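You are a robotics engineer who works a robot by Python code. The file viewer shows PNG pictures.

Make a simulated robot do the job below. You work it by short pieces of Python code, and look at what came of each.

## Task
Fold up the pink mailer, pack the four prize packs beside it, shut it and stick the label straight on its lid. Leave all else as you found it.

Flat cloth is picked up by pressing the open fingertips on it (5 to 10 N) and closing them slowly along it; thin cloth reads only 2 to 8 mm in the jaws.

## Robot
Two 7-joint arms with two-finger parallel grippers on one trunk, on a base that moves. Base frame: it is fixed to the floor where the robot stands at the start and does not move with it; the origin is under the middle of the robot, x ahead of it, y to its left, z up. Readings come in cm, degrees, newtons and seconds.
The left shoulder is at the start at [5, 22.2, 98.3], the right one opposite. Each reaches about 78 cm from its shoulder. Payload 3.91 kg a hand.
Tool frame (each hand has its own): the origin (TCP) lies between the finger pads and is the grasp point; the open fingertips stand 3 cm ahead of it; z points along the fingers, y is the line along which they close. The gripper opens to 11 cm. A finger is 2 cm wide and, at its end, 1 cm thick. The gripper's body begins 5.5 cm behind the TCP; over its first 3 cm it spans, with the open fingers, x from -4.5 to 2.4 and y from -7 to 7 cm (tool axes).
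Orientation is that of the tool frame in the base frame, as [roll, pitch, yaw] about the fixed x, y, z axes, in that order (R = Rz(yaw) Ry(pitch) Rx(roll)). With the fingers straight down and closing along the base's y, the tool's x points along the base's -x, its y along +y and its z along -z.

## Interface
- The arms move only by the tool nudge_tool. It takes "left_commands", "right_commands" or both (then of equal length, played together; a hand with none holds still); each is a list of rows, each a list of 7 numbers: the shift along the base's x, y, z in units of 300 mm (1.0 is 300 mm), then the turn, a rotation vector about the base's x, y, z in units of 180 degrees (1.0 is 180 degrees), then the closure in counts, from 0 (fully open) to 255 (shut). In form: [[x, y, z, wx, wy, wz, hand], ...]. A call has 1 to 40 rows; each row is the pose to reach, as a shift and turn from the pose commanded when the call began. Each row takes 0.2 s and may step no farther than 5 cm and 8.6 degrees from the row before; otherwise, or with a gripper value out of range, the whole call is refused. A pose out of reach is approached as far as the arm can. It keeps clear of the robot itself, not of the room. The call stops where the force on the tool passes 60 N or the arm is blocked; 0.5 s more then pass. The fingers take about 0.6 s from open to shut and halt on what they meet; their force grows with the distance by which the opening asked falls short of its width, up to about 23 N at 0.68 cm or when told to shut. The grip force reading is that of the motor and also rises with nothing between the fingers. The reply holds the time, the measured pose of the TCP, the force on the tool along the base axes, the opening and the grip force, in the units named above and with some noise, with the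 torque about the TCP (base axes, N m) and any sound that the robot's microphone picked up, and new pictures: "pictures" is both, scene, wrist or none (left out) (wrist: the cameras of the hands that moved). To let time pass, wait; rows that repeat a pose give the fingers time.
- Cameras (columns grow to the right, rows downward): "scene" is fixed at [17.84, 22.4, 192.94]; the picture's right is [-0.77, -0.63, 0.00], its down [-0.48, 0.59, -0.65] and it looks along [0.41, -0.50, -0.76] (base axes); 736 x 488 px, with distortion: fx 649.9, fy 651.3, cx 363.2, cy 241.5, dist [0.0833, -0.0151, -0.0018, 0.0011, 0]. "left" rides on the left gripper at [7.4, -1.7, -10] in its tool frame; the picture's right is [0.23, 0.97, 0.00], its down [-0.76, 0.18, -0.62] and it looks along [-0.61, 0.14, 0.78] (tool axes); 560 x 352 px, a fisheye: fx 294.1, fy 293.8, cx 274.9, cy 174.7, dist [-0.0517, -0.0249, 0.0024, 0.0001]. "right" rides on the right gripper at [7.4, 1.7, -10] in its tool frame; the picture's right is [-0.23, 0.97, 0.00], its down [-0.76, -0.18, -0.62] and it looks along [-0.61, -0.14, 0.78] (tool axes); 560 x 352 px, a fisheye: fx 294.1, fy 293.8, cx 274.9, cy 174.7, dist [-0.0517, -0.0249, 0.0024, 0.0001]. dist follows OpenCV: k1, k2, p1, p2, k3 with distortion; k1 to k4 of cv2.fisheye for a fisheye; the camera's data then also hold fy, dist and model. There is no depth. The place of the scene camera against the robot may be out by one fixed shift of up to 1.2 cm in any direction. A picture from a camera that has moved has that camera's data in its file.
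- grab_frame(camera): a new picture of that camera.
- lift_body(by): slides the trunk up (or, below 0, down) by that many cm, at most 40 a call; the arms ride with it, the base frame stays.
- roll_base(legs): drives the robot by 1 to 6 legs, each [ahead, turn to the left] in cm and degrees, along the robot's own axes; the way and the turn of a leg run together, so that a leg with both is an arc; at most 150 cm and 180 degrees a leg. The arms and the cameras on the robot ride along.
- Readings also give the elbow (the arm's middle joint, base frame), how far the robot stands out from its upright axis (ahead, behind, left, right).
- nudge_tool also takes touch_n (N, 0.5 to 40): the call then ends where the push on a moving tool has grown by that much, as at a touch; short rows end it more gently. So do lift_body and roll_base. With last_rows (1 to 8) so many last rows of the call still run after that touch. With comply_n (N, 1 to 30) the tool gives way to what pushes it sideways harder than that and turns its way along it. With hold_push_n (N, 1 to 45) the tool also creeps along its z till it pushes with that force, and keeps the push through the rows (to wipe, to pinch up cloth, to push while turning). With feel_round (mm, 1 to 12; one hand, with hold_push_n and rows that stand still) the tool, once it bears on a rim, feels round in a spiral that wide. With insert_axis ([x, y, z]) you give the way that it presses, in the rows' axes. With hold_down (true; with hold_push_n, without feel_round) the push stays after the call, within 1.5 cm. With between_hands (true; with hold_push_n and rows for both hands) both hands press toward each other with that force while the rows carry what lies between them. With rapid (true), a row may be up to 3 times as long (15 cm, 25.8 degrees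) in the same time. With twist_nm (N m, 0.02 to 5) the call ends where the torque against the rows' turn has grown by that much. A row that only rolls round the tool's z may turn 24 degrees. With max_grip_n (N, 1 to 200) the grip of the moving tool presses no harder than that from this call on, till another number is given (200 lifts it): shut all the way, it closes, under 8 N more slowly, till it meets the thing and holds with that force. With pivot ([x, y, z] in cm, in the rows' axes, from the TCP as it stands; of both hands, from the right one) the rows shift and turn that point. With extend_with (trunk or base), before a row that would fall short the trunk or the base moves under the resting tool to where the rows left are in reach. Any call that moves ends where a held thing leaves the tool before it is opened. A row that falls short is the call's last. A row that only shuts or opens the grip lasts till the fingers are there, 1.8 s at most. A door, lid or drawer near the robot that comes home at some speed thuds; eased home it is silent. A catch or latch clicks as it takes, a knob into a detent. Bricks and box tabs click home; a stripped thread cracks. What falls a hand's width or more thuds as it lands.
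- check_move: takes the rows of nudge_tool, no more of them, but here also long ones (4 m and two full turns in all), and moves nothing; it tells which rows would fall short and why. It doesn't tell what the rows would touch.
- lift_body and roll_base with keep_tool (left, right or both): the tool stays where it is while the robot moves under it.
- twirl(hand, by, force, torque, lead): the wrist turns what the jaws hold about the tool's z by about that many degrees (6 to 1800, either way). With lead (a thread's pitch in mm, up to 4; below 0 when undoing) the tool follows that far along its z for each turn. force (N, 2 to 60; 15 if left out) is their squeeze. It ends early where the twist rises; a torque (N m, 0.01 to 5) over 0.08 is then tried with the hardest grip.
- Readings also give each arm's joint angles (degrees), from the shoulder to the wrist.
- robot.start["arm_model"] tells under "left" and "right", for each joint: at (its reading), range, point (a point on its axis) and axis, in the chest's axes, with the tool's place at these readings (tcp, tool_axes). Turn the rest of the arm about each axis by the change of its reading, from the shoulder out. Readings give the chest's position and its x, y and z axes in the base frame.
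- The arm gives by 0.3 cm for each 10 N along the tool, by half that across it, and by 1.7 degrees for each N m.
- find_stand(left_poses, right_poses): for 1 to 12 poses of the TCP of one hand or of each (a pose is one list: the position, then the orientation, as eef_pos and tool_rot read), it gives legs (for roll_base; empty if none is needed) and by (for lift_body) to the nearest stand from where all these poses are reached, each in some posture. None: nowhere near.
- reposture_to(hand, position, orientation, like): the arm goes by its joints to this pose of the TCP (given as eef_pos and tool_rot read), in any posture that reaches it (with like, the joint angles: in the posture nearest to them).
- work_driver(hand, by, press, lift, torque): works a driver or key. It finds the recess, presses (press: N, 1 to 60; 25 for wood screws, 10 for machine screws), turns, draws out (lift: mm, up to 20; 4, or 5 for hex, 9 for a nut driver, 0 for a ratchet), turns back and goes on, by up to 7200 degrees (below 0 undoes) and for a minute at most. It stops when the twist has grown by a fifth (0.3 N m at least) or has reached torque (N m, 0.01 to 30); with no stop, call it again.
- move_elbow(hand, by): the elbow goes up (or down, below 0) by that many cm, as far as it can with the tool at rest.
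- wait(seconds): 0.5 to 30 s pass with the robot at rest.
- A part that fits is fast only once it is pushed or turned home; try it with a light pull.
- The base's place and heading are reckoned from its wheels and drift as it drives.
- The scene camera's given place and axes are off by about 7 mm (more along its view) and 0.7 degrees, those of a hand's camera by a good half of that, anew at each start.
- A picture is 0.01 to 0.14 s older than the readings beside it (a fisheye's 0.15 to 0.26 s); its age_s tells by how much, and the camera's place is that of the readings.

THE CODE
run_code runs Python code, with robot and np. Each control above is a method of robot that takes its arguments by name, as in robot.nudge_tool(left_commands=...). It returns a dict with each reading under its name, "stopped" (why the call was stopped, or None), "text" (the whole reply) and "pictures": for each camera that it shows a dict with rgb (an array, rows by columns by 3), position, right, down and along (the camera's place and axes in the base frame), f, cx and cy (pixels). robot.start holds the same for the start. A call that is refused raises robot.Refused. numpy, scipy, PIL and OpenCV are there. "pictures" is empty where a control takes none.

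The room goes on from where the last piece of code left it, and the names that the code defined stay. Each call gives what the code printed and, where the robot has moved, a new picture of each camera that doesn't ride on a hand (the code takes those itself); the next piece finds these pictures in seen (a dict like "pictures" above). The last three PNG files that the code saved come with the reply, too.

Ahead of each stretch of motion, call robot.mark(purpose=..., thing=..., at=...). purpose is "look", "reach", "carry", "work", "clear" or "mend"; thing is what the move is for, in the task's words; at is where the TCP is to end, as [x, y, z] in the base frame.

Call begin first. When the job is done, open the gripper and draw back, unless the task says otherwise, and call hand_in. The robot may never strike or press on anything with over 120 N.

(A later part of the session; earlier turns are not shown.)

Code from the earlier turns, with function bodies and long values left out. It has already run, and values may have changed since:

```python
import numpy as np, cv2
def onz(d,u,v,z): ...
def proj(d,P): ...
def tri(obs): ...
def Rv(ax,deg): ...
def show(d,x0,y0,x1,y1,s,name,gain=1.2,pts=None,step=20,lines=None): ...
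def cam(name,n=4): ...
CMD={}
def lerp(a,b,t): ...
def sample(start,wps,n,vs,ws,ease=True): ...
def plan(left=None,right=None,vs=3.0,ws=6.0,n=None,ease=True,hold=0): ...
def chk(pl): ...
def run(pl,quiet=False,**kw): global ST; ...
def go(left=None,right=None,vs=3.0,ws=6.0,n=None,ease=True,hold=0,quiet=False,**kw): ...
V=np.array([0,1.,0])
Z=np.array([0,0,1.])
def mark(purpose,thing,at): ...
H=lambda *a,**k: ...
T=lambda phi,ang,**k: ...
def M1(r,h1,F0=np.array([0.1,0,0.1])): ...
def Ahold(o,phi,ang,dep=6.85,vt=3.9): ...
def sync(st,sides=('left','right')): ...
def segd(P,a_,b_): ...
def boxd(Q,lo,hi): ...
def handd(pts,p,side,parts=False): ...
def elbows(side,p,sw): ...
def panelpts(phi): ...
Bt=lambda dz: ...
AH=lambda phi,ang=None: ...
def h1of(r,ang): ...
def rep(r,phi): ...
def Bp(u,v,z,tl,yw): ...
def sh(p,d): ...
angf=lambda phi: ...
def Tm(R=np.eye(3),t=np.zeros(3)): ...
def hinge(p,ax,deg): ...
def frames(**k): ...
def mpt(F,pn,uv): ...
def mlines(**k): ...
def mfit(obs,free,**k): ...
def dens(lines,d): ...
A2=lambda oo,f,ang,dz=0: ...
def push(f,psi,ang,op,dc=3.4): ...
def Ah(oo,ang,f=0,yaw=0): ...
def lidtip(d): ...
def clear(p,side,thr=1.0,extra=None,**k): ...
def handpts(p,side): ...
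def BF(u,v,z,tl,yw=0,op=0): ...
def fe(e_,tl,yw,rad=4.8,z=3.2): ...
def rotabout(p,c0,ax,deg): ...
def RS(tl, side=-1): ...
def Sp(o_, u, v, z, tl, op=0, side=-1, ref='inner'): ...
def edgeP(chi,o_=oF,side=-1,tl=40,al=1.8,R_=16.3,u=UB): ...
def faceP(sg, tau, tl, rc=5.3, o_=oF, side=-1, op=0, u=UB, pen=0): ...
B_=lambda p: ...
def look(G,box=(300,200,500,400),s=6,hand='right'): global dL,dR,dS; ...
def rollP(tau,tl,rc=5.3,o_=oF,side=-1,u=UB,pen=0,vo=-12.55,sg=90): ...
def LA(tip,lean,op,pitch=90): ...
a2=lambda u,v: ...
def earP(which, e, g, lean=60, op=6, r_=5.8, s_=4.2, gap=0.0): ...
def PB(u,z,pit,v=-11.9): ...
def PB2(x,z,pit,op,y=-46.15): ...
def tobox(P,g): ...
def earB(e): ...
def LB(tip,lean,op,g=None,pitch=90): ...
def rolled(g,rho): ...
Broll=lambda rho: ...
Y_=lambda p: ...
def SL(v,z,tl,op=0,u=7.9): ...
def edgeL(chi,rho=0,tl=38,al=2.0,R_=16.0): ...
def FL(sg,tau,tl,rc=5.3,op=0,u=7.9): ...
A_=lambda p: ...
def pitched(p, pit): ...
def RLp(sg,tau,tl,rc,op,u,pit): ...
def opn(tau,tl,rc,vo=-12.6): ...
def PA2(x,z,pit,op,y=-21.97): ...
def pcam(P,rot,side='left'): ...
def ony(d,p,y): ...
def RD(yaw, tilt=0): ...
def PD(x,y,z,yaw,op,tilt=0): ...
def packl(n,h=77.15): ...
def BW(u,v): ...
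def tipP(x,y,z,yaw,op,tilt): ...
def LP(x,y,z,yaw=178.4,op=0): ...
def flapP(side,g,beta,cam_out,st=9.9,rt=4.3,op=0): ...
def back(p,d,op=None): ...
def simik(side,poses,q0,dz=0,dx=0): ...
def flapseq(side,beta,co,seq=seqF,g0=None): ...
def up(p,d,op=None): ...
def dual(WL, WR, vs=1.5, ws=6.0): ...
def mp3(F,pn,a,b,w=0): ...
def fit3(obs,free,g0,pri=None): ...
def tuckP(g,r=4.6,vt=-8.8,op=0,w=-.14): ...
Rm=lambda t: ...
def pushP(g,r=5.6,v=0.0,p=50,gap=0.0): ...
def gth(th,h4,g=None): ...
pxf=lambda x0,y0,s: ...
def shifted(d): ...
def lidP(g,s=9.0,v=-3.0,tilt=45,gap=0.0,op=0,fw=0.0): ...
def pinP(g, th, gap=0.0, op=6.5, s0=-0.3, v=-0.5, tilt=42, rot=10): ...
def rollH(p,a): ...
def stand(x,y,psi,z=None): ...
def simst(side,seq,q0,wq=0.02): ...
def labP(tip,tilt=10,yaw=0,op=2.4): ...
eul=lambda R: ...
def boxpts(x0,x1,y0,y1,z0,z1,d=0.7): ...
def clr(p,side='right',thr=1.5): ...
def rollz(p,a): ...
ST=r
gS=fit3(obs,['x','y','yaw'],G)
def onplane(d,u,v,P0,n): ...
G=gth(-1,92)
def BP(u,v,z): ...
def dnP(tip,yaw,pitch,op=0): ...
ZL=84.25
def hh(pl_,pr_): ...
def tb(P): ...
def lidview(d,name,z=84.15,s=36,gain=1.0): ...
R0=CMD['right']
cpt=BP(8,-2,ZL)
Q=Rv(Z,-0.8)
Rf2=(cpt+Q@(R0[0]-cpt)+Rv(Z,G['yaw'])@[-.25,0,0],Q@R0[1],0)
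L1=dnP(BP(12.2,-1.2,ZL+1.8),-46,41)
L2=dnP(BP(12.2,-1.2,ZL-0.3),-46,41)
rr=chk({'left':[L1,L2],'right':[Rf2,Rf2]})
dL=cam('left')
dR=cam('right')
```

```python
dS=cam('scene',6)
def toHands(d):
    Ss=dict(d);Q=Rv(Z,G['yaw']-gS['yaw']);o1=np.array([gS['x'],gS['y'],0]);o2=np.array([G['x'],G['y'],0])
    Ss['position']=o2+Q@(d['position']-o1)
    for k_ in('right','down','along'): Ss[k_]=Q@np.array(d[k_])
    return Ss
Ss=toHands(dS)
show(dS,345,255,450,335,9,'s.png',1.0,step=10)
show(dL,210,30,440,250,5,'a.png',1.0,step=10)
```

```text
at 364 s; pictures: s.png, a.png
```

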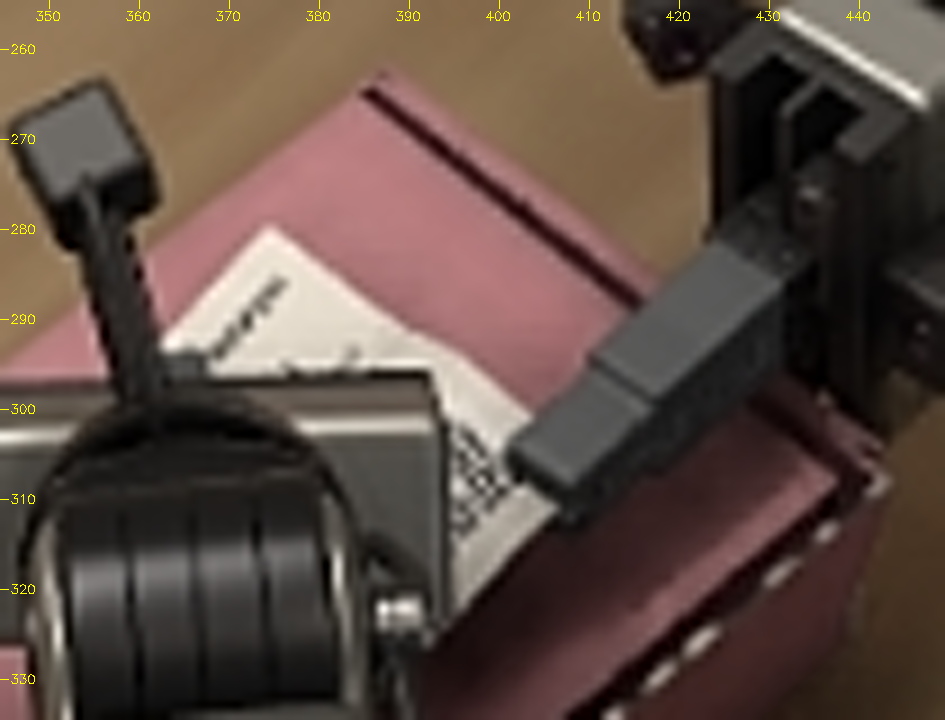

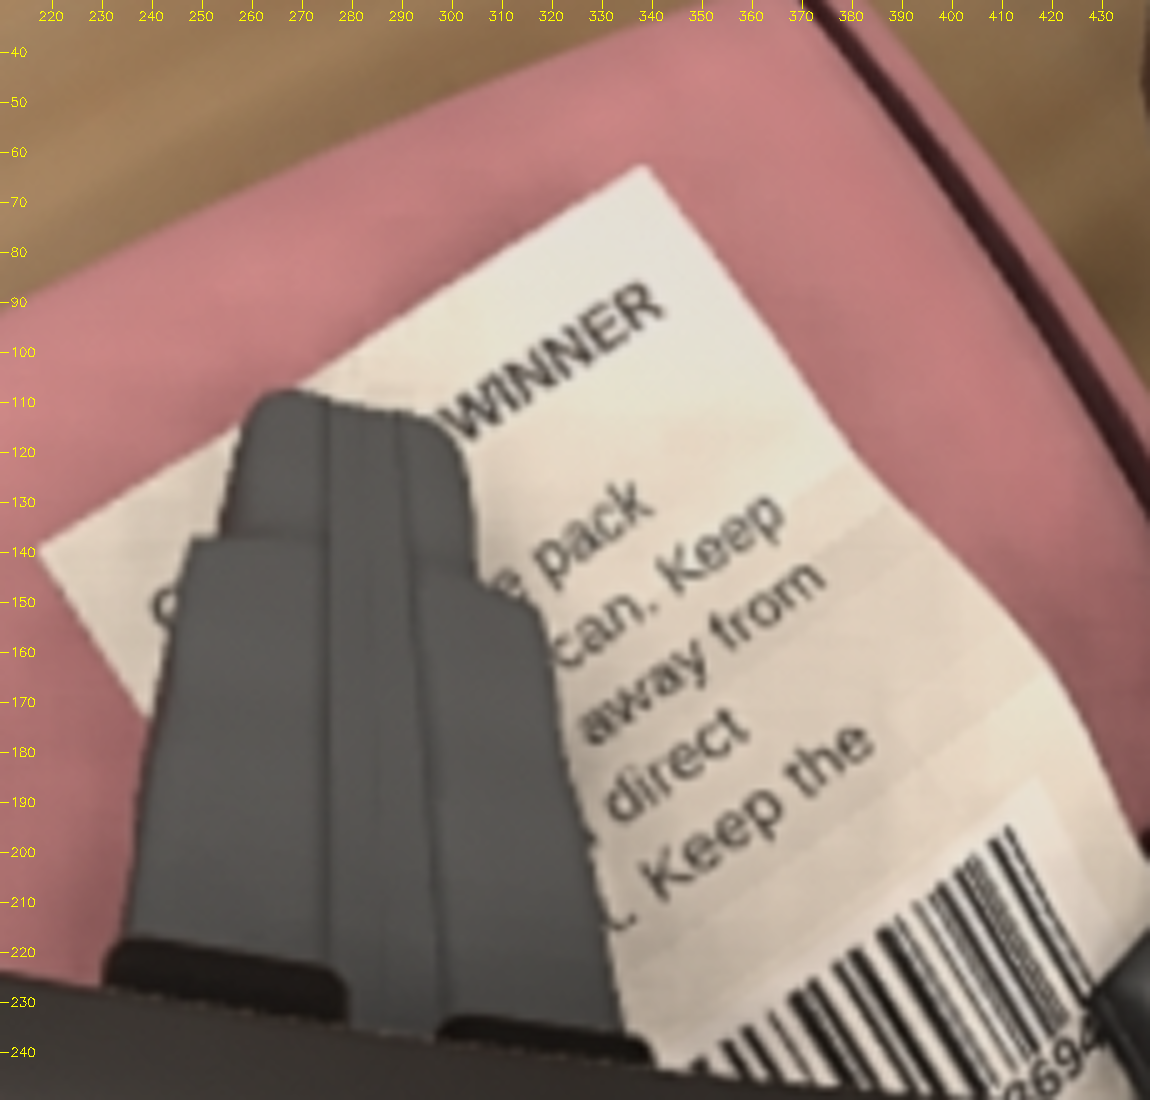

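```python
FR=tri([(dL,338,62.4),(Ss,374.4,279.5)]);print('far right',tb(FR[0]),FR[1])
print('ref lid corner',tb(tri([(dL,*(proj(dL,onz(dL,360,0,84.15))[0])),(Ss,384.5,264.5)])[0]))
for z in(84.15,84.5,85): print(z,'FL',tb(onz(dL,217,139.5,z)),'FR',tb(onz(dL,338,62.4,z)),'R mid',tb(onz(dL,381,122,z)))
print('back edge',[tb(onz(dL,*p_,84.2)).tolist() for p_ in((210,92),(270,60),(340,31))])
print('scene: lid back right',tb(onz(Ss,384.5,264.5,84.15)),'FR',tb(onz(Ss,374.4,279.5,84.15)))
```

```text
far right [13.61 -5.85  9.32] [0.08, 0.08]
ref lid corner [ 16.23 -10.83   8.84]
84.15 FL [13.41  1.42  7.85] FR [14.   -6.85  7.85] R mid [ 9.75 -6.84  7.85]
84.5 FL [13.32  1.47  8.2 ] FR [13.89 -6.59  8.2 ] R mid [ 9.76 -6.58  8.2 ]
85 FL [13.19  1.53  8.7 ] FR [13.74 -6.21  8.7 ] R mid [ 9.76 -6.21  8.7 ]
back edge [[15.78, 0.45, 7.9], [15.87, -3.29, 7.9], [15.85, -8.57, 7.9]]
scene: lid back right [ 15.85 -11.25   7.85] FR [14.47 -6.75  7.85]
at 364 s; pictures: none, as the robot has not moved
```

```python
L0=CMD['left'];Lp=(L0[0]+[0,0,-.25],L0[1],0)
R0=CMD['right'];vb=Rv(Z,G['yaw'])@V
Ro=(R0[0]+[0,0,.2],R0[1],1.2);Ra=(Ro[0]-3.2*vb+[0,0,.2],R0[1],1.2)
mark('clear','shipping label',Ra[0])
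r=run({'left':[Lp]*6,'right':[R0,Ro,Ro]+sample(Ro,[Ra],3,1,3)})
dS=cam('scene',4);dL=cam('left');dR=cam('right');lidview(dL,'a.png');show(dR,0,0,560,352,2,'b.png',1.3,step=40)
show(dS,330,240,470,360,7,'s.png',1.0,step=10)
```

```text
t 365.4 stopped: None
  left pos [68.63, -34.01, 86.69] rot [-179.8, -49.2, -46.2] F [0.1, 0.3, 5.1] T [-0.06, -0.09, 0.03] open 0.02 grip 0.6 
     q [76.5, -20.3, -89.3, 53.2, -100.6, 37.5, -3.7] elbow [36.49, -4.91, 101.48]
  right pos [60.76, -44.15, 87.47] rot [-91.1, 5.3, -2.7] F [0.0, 0.3, 0.1] T [0.01, 0.01, -0.03] open 1.21 grip 0.0 
     q [60.8, 98.6, -106.3, 102.5, 22.0, 63.1, -46.4] elbow [42.31, -73.25, 108.38]
  >> left joints allow a turn about the tool's z of: [170.0, -180.0]
  >> right joints allow a turn about the tool's z of: [220.0, -130.0]
  err left [0.05 0.19 0.19] [-0.1 -0.3 -0. ]
  err right [0.11 0.03 0.12] [-0.1  0.3  0.2]
at 365 s; pictures: scene, a.png, b.png, s.png
```

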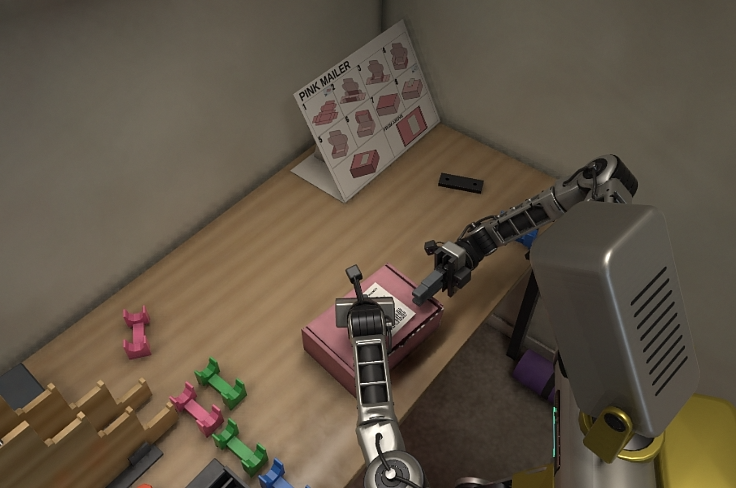

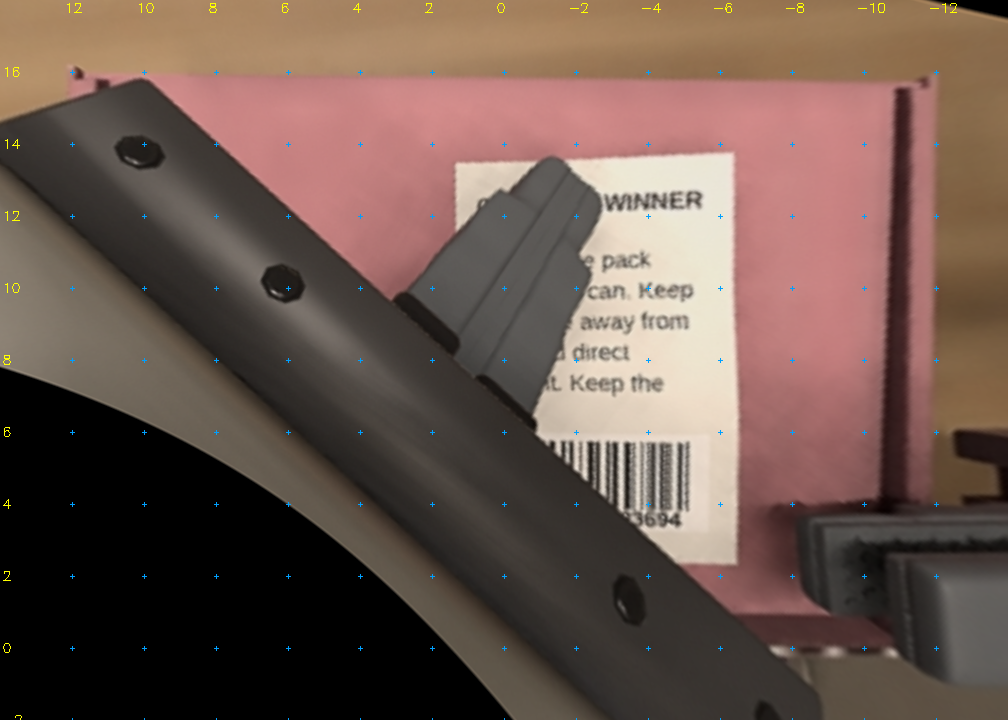

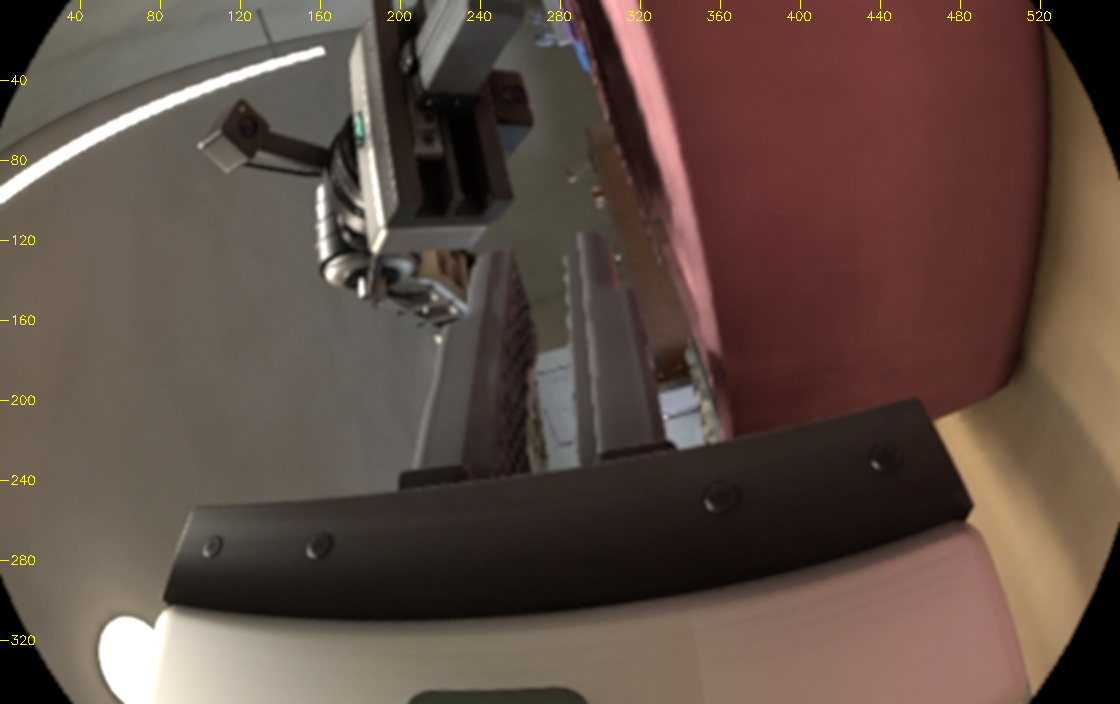

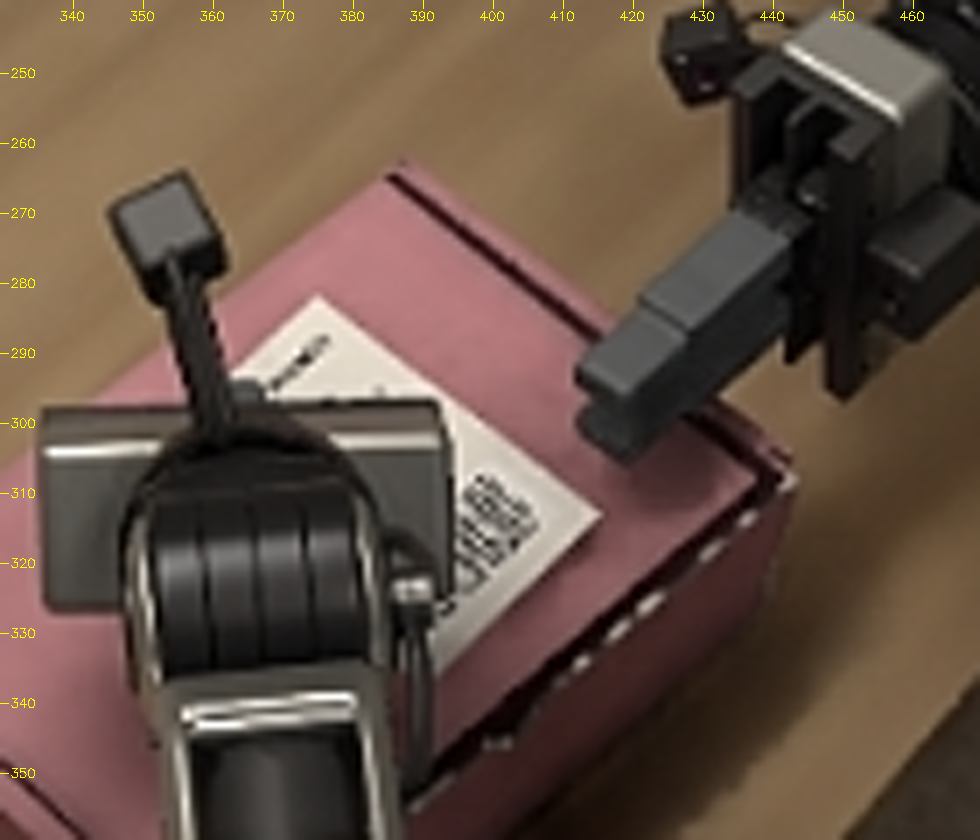

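```python
p7s=pxf(330,240,7);Ss=toHands(dS)
def ang(d,a,b,z=84.15):
    A,B=tobox(onz(d,*a,z),G),tobox(onz(d,*b,z),G);return A[:2].round(2).tolist(),B[:2].round(2).tolist(),round(float(np.degrees(np.arctan2(B[1]-A[1],B[0]-A[0]))),1)
print('label right',ang(Ss,p7s(602,515),p7s(316,294)))
print('label near',ang(Ss,p7s(602,515),p7s(440,665)))
print('lid right gap',ang(Ss,p7s(672,372),p7s(392,175)),'outer',ang(Ss,p7s(790,458),p7s(403,158)))
print('lid front',ang(Ss,p7s(752,480),p7s(440,742)),'back',ang(Ss,p7s(380,172),p7s(20,455)))
```

```text
label right ([2.43, -6.6], [14.03, -6.4], 1.0)
label near ([2.43, -6.6], [2.16, 0.51], 92.2)
lid right gap ([4.47, -11.94], [15.67, -11.4], 2.7) outer ([-0.07, -12.07], [15.91, -12.13], -0.2)
lid front ([0.19, -10.67], [0.39, 2.35], 89.1) back ([16.01, -11.22], [15.93, 4.09], 90.3)
at 365 s; pictures: none, as the robot has not moved
```

```python
Lpin=dnP(BP(8,9.3,ZL+1.6),-66,44)
WLs=[up(Lp,1.8),(lerp(Lp,Lpin,.6)[0]+[0,0,1.6],lerp(Lp,Lpin,.6)[1],0),Lpin]
def rubP(u,v,dz=0.0,tilt=90): return labP(BP(u,v,ZL+dz),tilt,G['yaw'],0)
R0=CMD['right'];Rs=rubP(12.7,0.1,0.9)
WRs=[(R0[0]+[1,-.5,4.0],lerp(R0,Rs,.22)[1],0.6),(np.array([66.5,-40.5,92.]),lerp(R0,Rs,.62)[1],0),up(Rs,1.2),Rs]
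pr=plan(right=WRs,vs=2.0,ws=5.5)['right'];pL=plan(left=WLs,vs=1.8,ws=4)['left'];print(len(pr),len(pL));pL+=[pL[-1]]*(len(pr)-len(pL))
oR=simst('right',[(b,ST) for b in pr],ST['right_joint angles'])
for a,b,(q,e,_,el) in list(zip(pL,pr,oR))[::2]: print(a[0].round(0),b[0].round(0),q.round(0),round(e,1),hh(a,b),[c for c in clear(b,'right',1.0,**G)])
rows_=[(12.7,0.1),(12.7,-5.4),(10.4,-5.4),(10.4,0.1),(8.05,0.1),(8.05,-5.4),(5.7,-5.4),(5.7,0.05),(3.4,0.0),(3.4,-5.5)]
print([hh(up(Lpin,-1),rubP(*p_)) for p_ in rows_])
rr=chk({'left':pL+[up(Lpin,-1.3)]*10,'right':pr+[rubP(*p_) for p_ in rows_]})
```

```text
17 8
[ 69. -34.  88.] [ 61. -44.  88.] [  61.  101. -103.  105.   18.   60.  -42.] 0.0 5.5 []
[ 68. -32.  89.] [ 61. -44.  90.] [ 59. 106. -95. 108.   7.  54. -30.] 0.0 8.1 []
[ 67. -27.  89.] [ 62. -44.  91.] [ 55. 109. -82. 112.  -7.  49. -13.] 0.0 12.6 []
[ 66. -24.  88.] [ 64. -43.  92.] [ 47. 106. -65. 112. -28.  46.  11.] 0.0 15.2 []
[ 66. -23.  88.] [ 66. -41.  92.] [ 45.  97. -50. 111. -56.  56.  40.] 0.0 15.9 []
[ 66. -23.  88.] [ 68. -39.  91.] [ 52.  82. -47. 108. -78.  76.  58.] 0.0 13.0 []
[ 66. -23.  88.] [ 69. -37.  90.] [ 61.  70. -52. 103. -91.  91.  64.] 0.0 9.8 []
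[ 66. -23.  88.] [ 70. -35.  90.] [ 70.  62. -62.  98. -96.  98.  67.] 0.0 6.7 []
[ 66. -23.  88.] [ 71. -34.  88.] [ 76.  59. -72.  95. -96.  97.  68.] 0.0 5.7 []
[5.6, 10.2, 10.1, 5.8, 5.0, 10.0, 9.5, 4.1, 4.0, 9.5]
every row is in reach
at 365 s; pictures: scene
```

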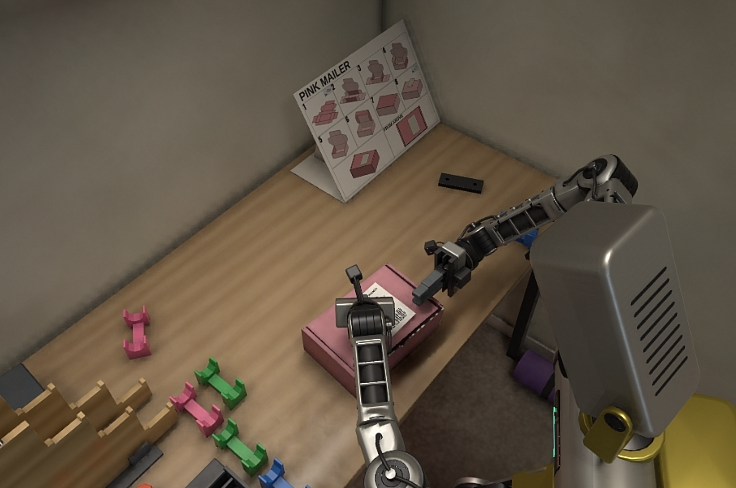

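```python
mark('reach','shipping label',rubP(12.7,.1)[0])
r=run({'left':pL,'right':pr},quiet=True);print(r['stopped'])
mark('work','lid of the pink mailer',up(Lpin,-1.2)[0])
r=go(left=[up(Lpin,-1.9)],vs=0.3,ease=False,touch_n=9,quiet=True);print(r['stopped'],r['left_wrist_force'],tb(CMD['left'][0]+3*CMD['left'][1][:,2]))
dS=cam('scene',4);dL=cam('left');dR=cam('right')
lidview(dL,'a.png');lidview(dR,'b.png');show(dS,280,200,480,410,4,'s.png',1.1)
```

```text
None
stopped in row 7 (left hand): the force on the tool changed by as much as was asked; the commanded pose now lies on the row's line, as far along as the tool got [0.5, -0.3, 1.9] [8.04 9.51 8.16]
at 371 s; pictures: scene, a.png, b.png, s.png
```

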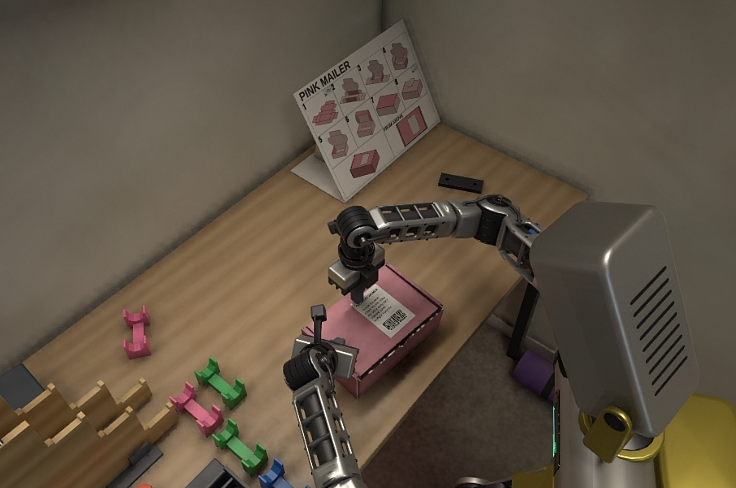

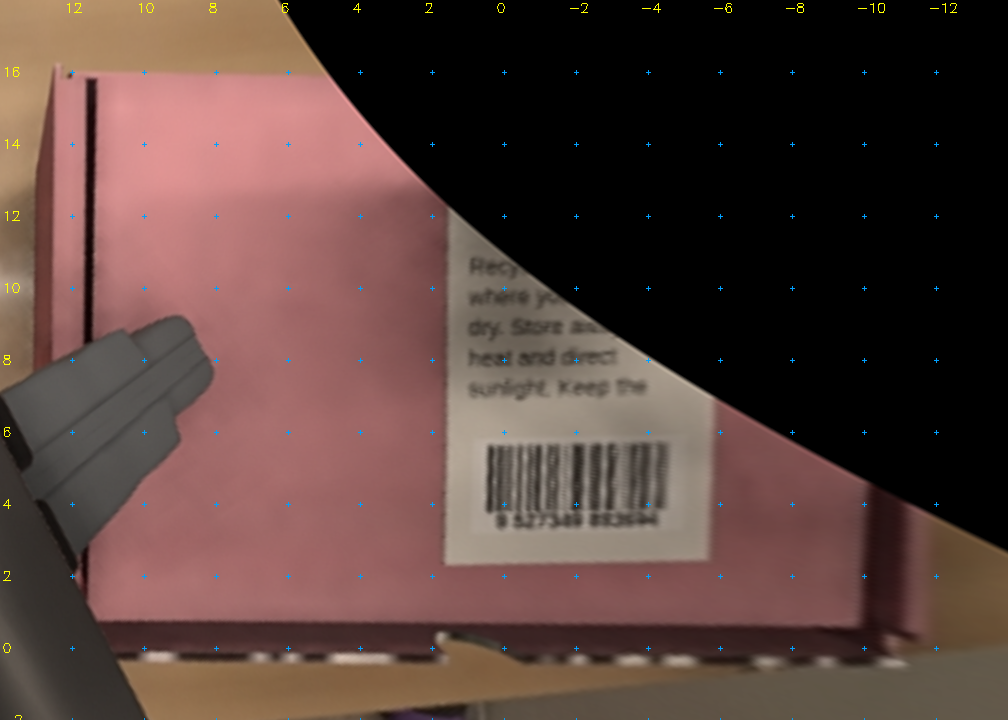

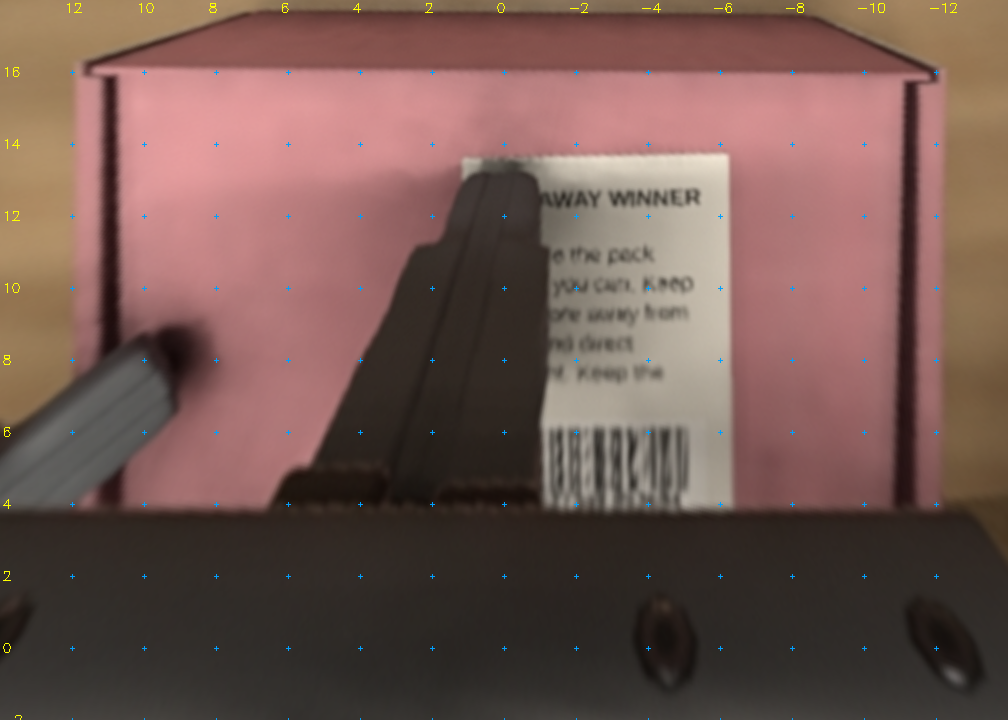

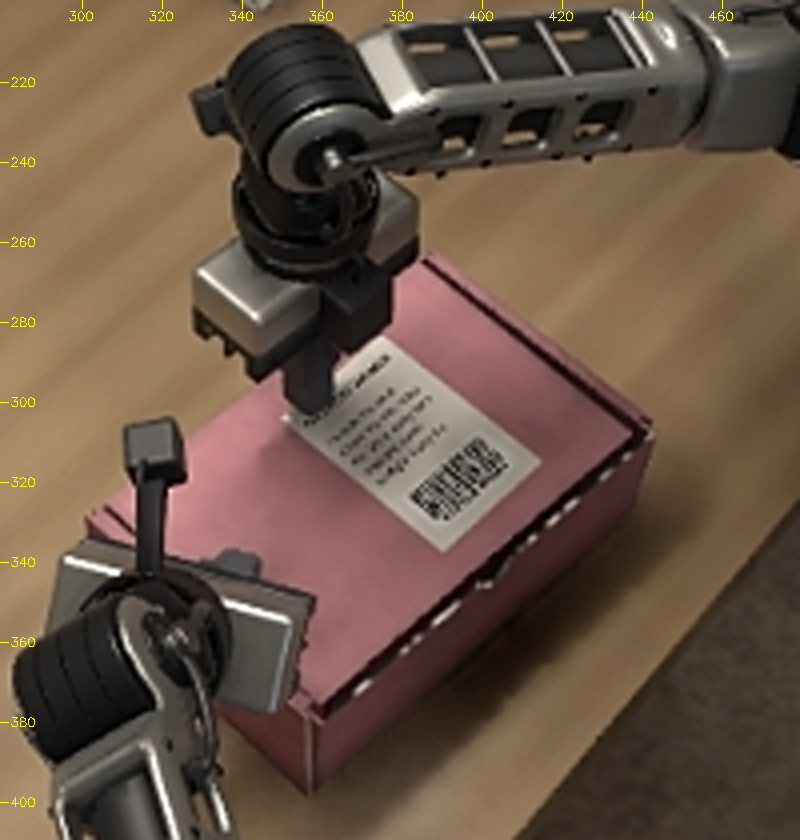

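```python
L0=CMD['left'];Lp=(L0[0]+[0,0,-.5],L0[1],0)
mark('work','shipping label',rubP(3.4,-5.3)[0])
Rt=rubP(12.65,0.1,0.25)
r=run({'left':[Lp]*2,'right':[lerp(CMD['right'],Rt,.6),Rt]},quiet=True);print(r['left_wrist_force'],r['right_wrist_force'])
r=go(right=[rubP(12.65,.1,-.7)],vs=0.25,ease=False,touch_n=5,quiet=True)
z0=CMD['right'][0][2]-3-ZL;print(r['stopped'],r['right_wrist_force'],r['left_wrist_force'],'touch z',z0)
rows_=[(12.65,0.1),(12.7,-5.15),(10.4,-5.2),(10.35,0.1),(8.05,0.1),(8.1,-5.25),(5.75,-5.3),(5.7,0.05),(3.4,0.05),(3.5,-5.3)]
W=[rubP(u,v,z0-0.2-(12.65-u)*0.04) for u,v in rows_]
pr=[W[0]]*2+sample(W[0],W[1:],36,1,6,ease=False)+[W[-1]]
r=run({'right':pr},hold_push_n=8)
print(tb(CMD['right'][0]+3*CMD['right'][1][:,2]))
dS=cam('scene',4);dL=cam('left');dR=cam('right')
lidview(dL,'a.png');lidview(dR,'b.png');show(dS,280,200,480,410,4,'s.png',1.1)
```

```text
err left [-0.15 -0.02  0.55] [-0.3 -0.4  0.2]
[-0.3, 0.1, 9.7] [0.3, 0.5, -0.9]
stopped in row 4 (right hand): the force on the tool changed by as much as was asked; the commanded pose now lies on the row's line, as far along as the tool got [-0.5, 0.5, 2.7] [0.8, 0.2, 3.3] touch z -0.2690771550445419
t 381.6 stopped: None
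  left pos [65.68, -22.98, 86.78] rot [-179.5, -47.1, -66.7] F [-1.3, -2.7, 4.8] T [-0.17, -0.05, -0.09] open 0.02 grip 1.0 
     q [73.2, -4.2, -78.2, 58.3, -79.7, 54.9, -45.6] elbow [34.06, 2.72, 99.4]
  right pos [61.15, -38.9, 87.11] rot [-179.1, -0.2, -3.1] F [0.2, 7.0, 6.2] T [0.17, -0.07, 0.04] open 0.01 grip 18.1 
     q [51.8, 72.9, -50.3, 121.3, -97.4, 96.9, 77.2] elbow [51.52, -66.07, 102.38]
  >> right joints allow a turn about the tool's z of: [90.0, -250.0]
  err right [0.   0.14 0.2 ] [ 0.3 -0.1  0.1]
[ 3.44 -5.04  7.61]
at 382 s; pictures: scene, a.png, b.png, s.png
```

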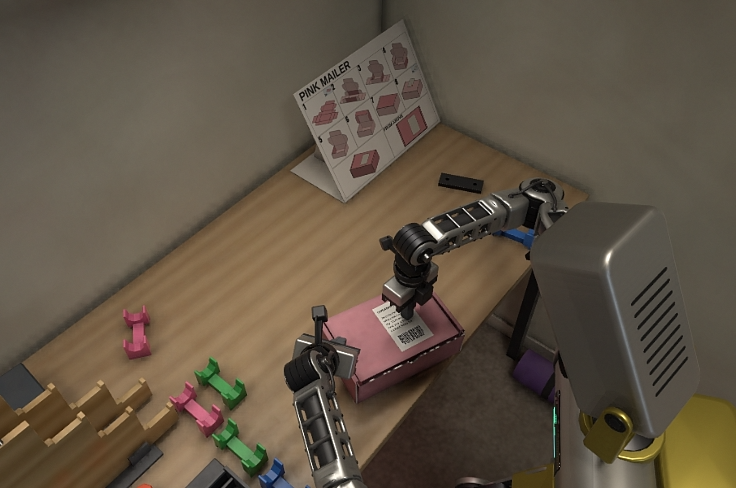

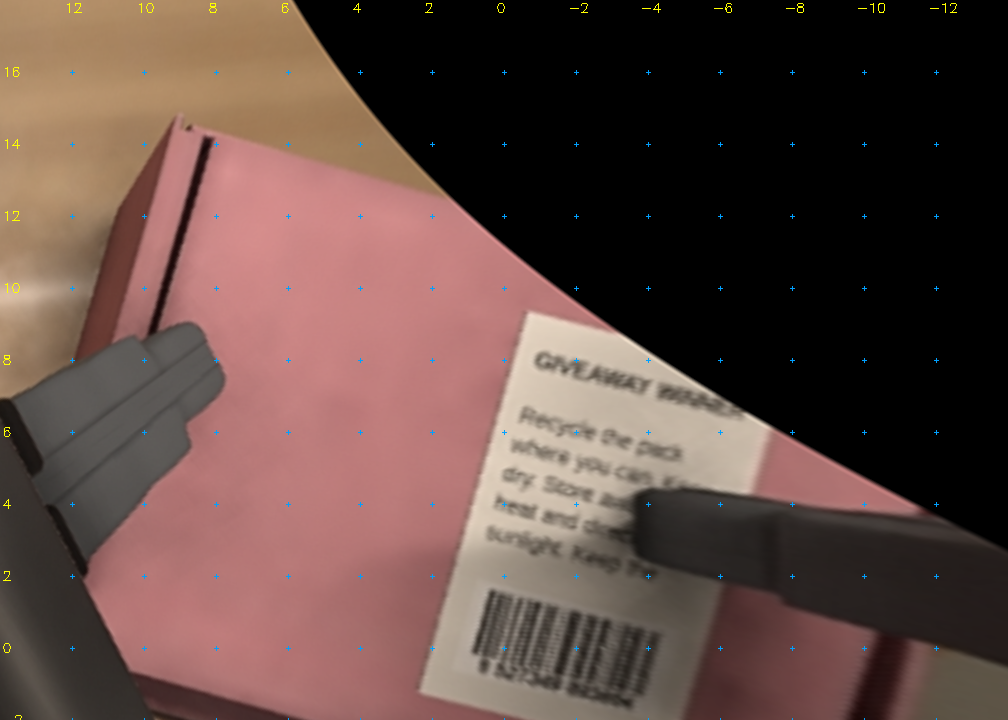

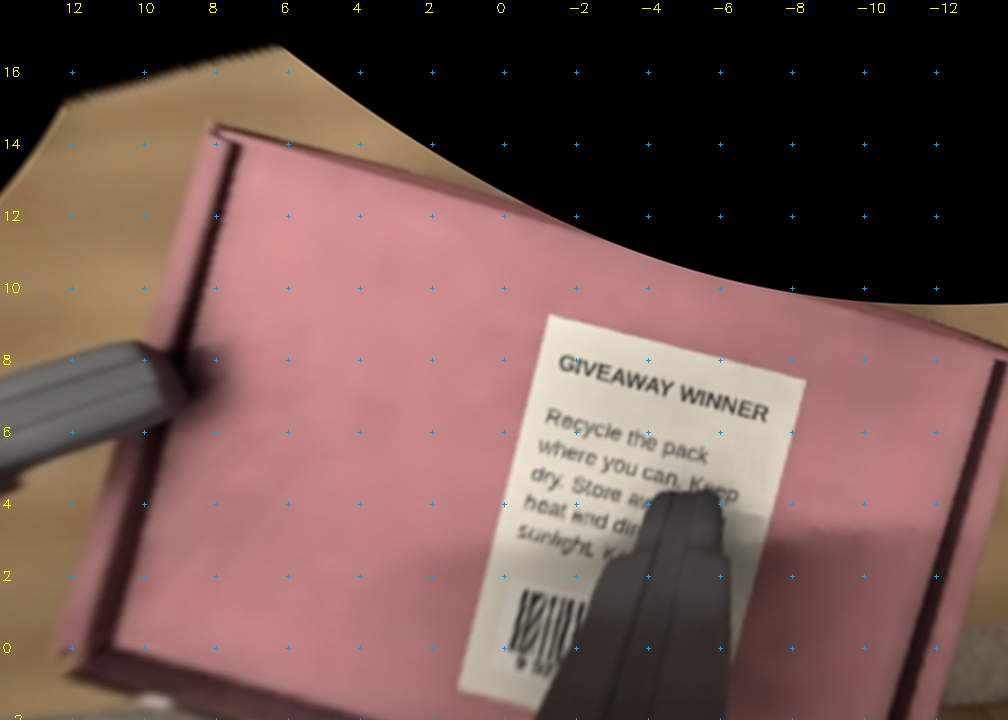

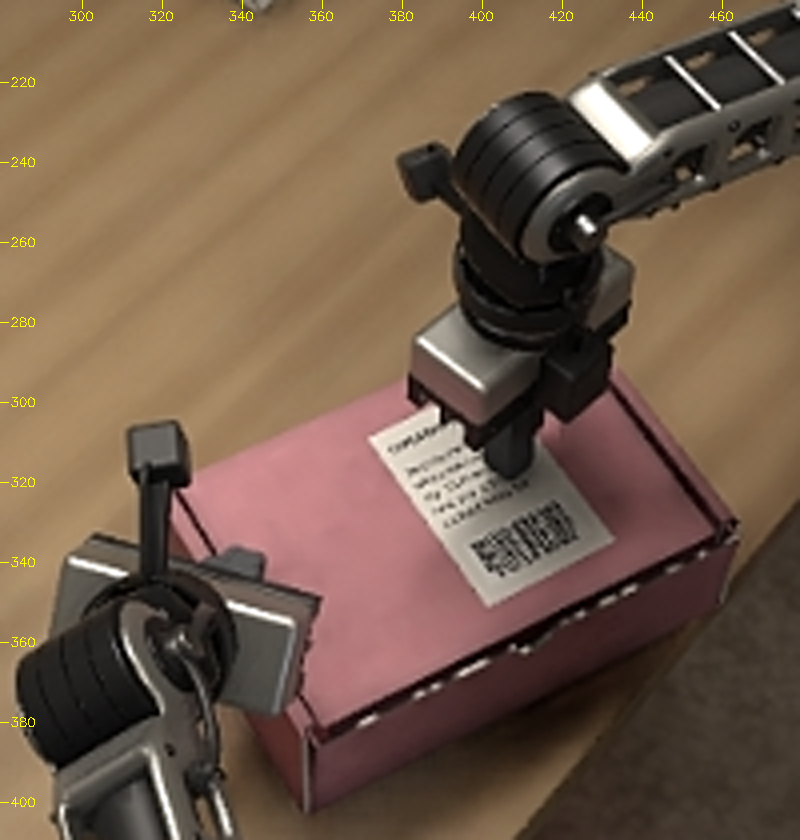

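```python
dS=cam('scene',4); dL=cam('left',3); dR=cam('right',3)
print(dS.keys())
show(dS,0,0,736,488,1.6,'s.png',gain=1.1,step=40)
show(dL,0,0,560,352,2,'l.png',gain=1.0,step=40)
show(dR,0,0,560,352,2,'r.png',gain=1.0,step=40)
```

```text
dict_keys(['position', 'right', 'down', 'along', 'f', 'cx', 'cy', 'fy', 'dist', 'model', 'age_s', 'rgb'])
at 382 s; pictures: s.png, l.png, r.png
```

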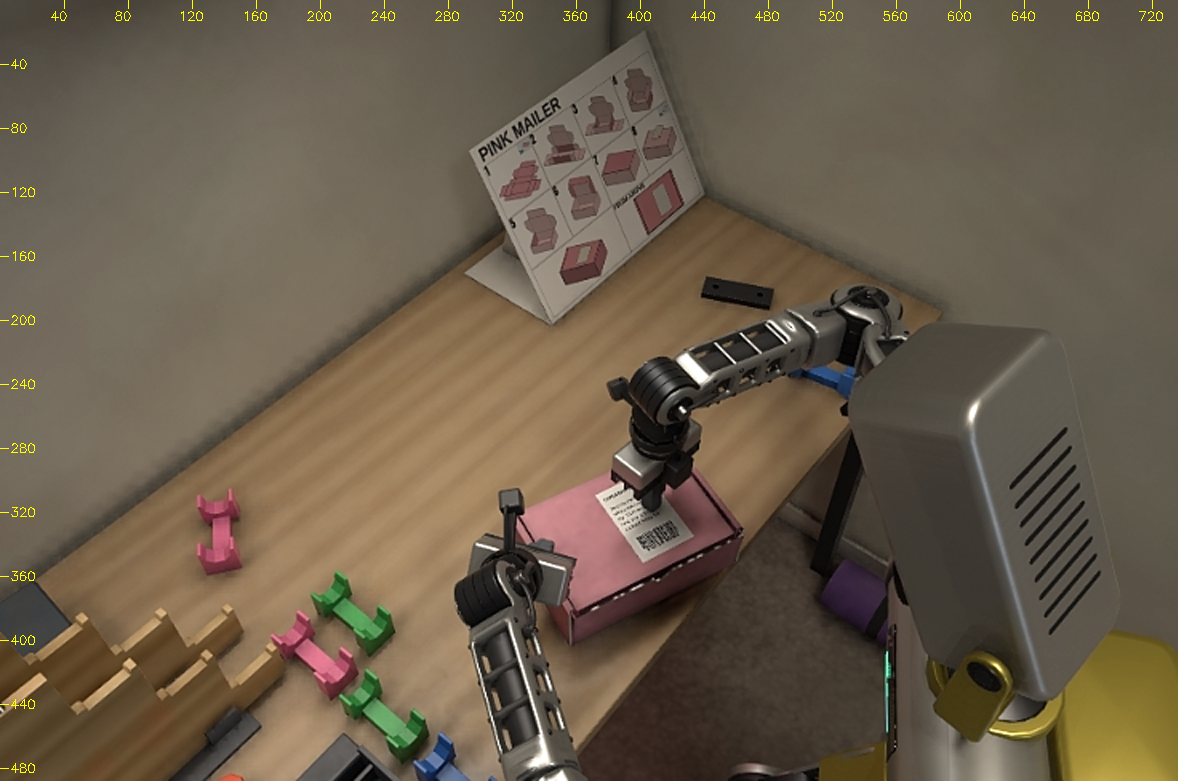

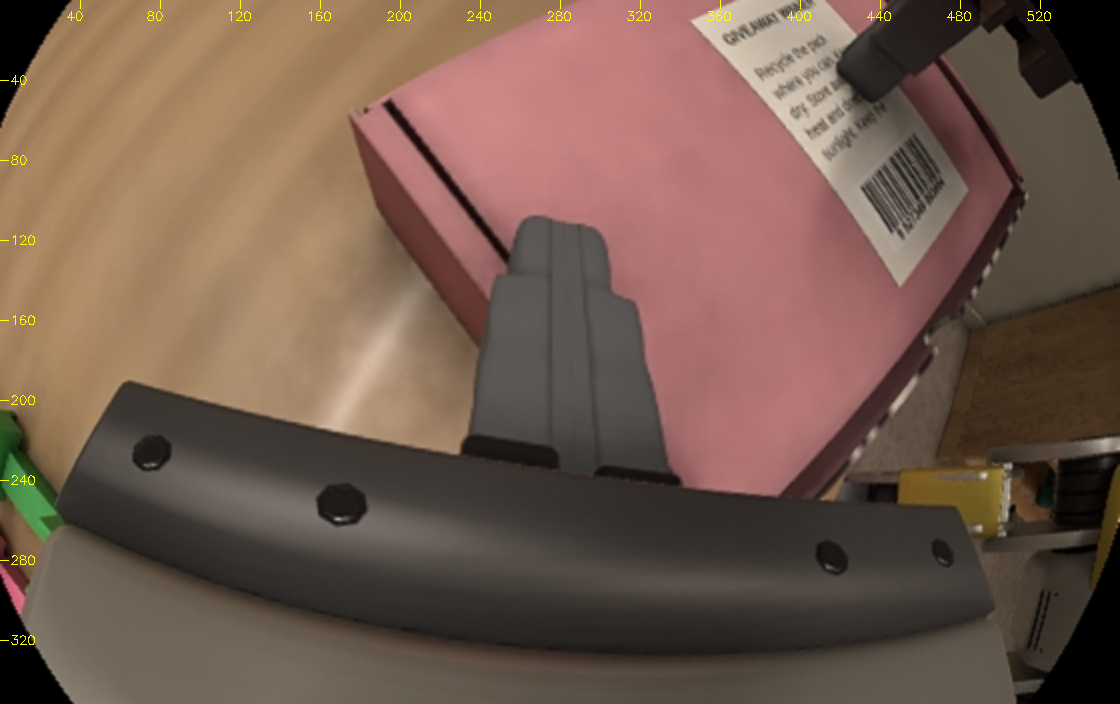

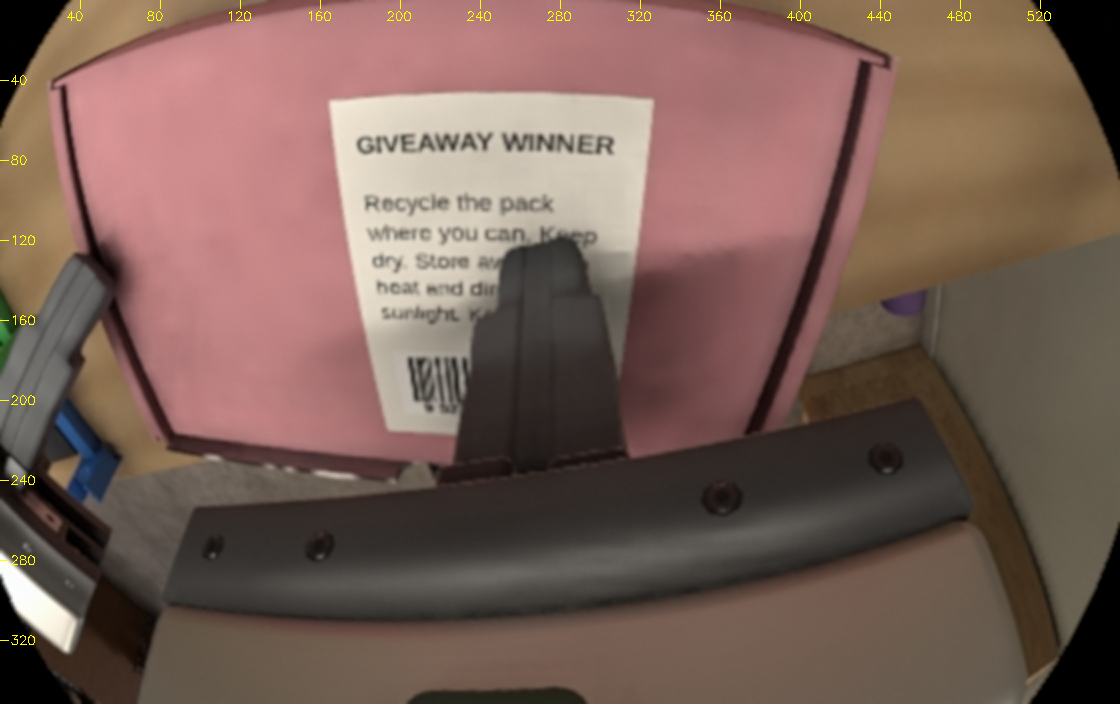

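```python
Sh=toHands(dS)
show(dS,310,280,480,410,6,'s.png',gain=1.3,step=10)
show(dR,10,0,290,250,4,'r.png',gain=1.0,step=20)
show(dR,240,0,520,250,4,'r2.png',gain=1.0,step=20)
print(gS)
```

```text
{'x': 57.9983933665788, 'y': -34.01529373817268, 'z': 76.3, 'yaw': -4.7209082992561955, 'pitch': 0, 'roll': 0, 'h1': 86.18173641994312, 'h2': 93.77211649077975, 'h3': 86.22788350922025, 'h4': 90, 'eFL': 93, 'eFR': 90, 'eBL': 92, 'eBR': 90, 'sL': 90, 'sR': 90, 'aL': 90, 'aR': 90, 'bL': 90, 'bR': 90, 'dL': 92, 'dR': 91}
at 382 s; pictures: s.png, r.png, r2.png
```

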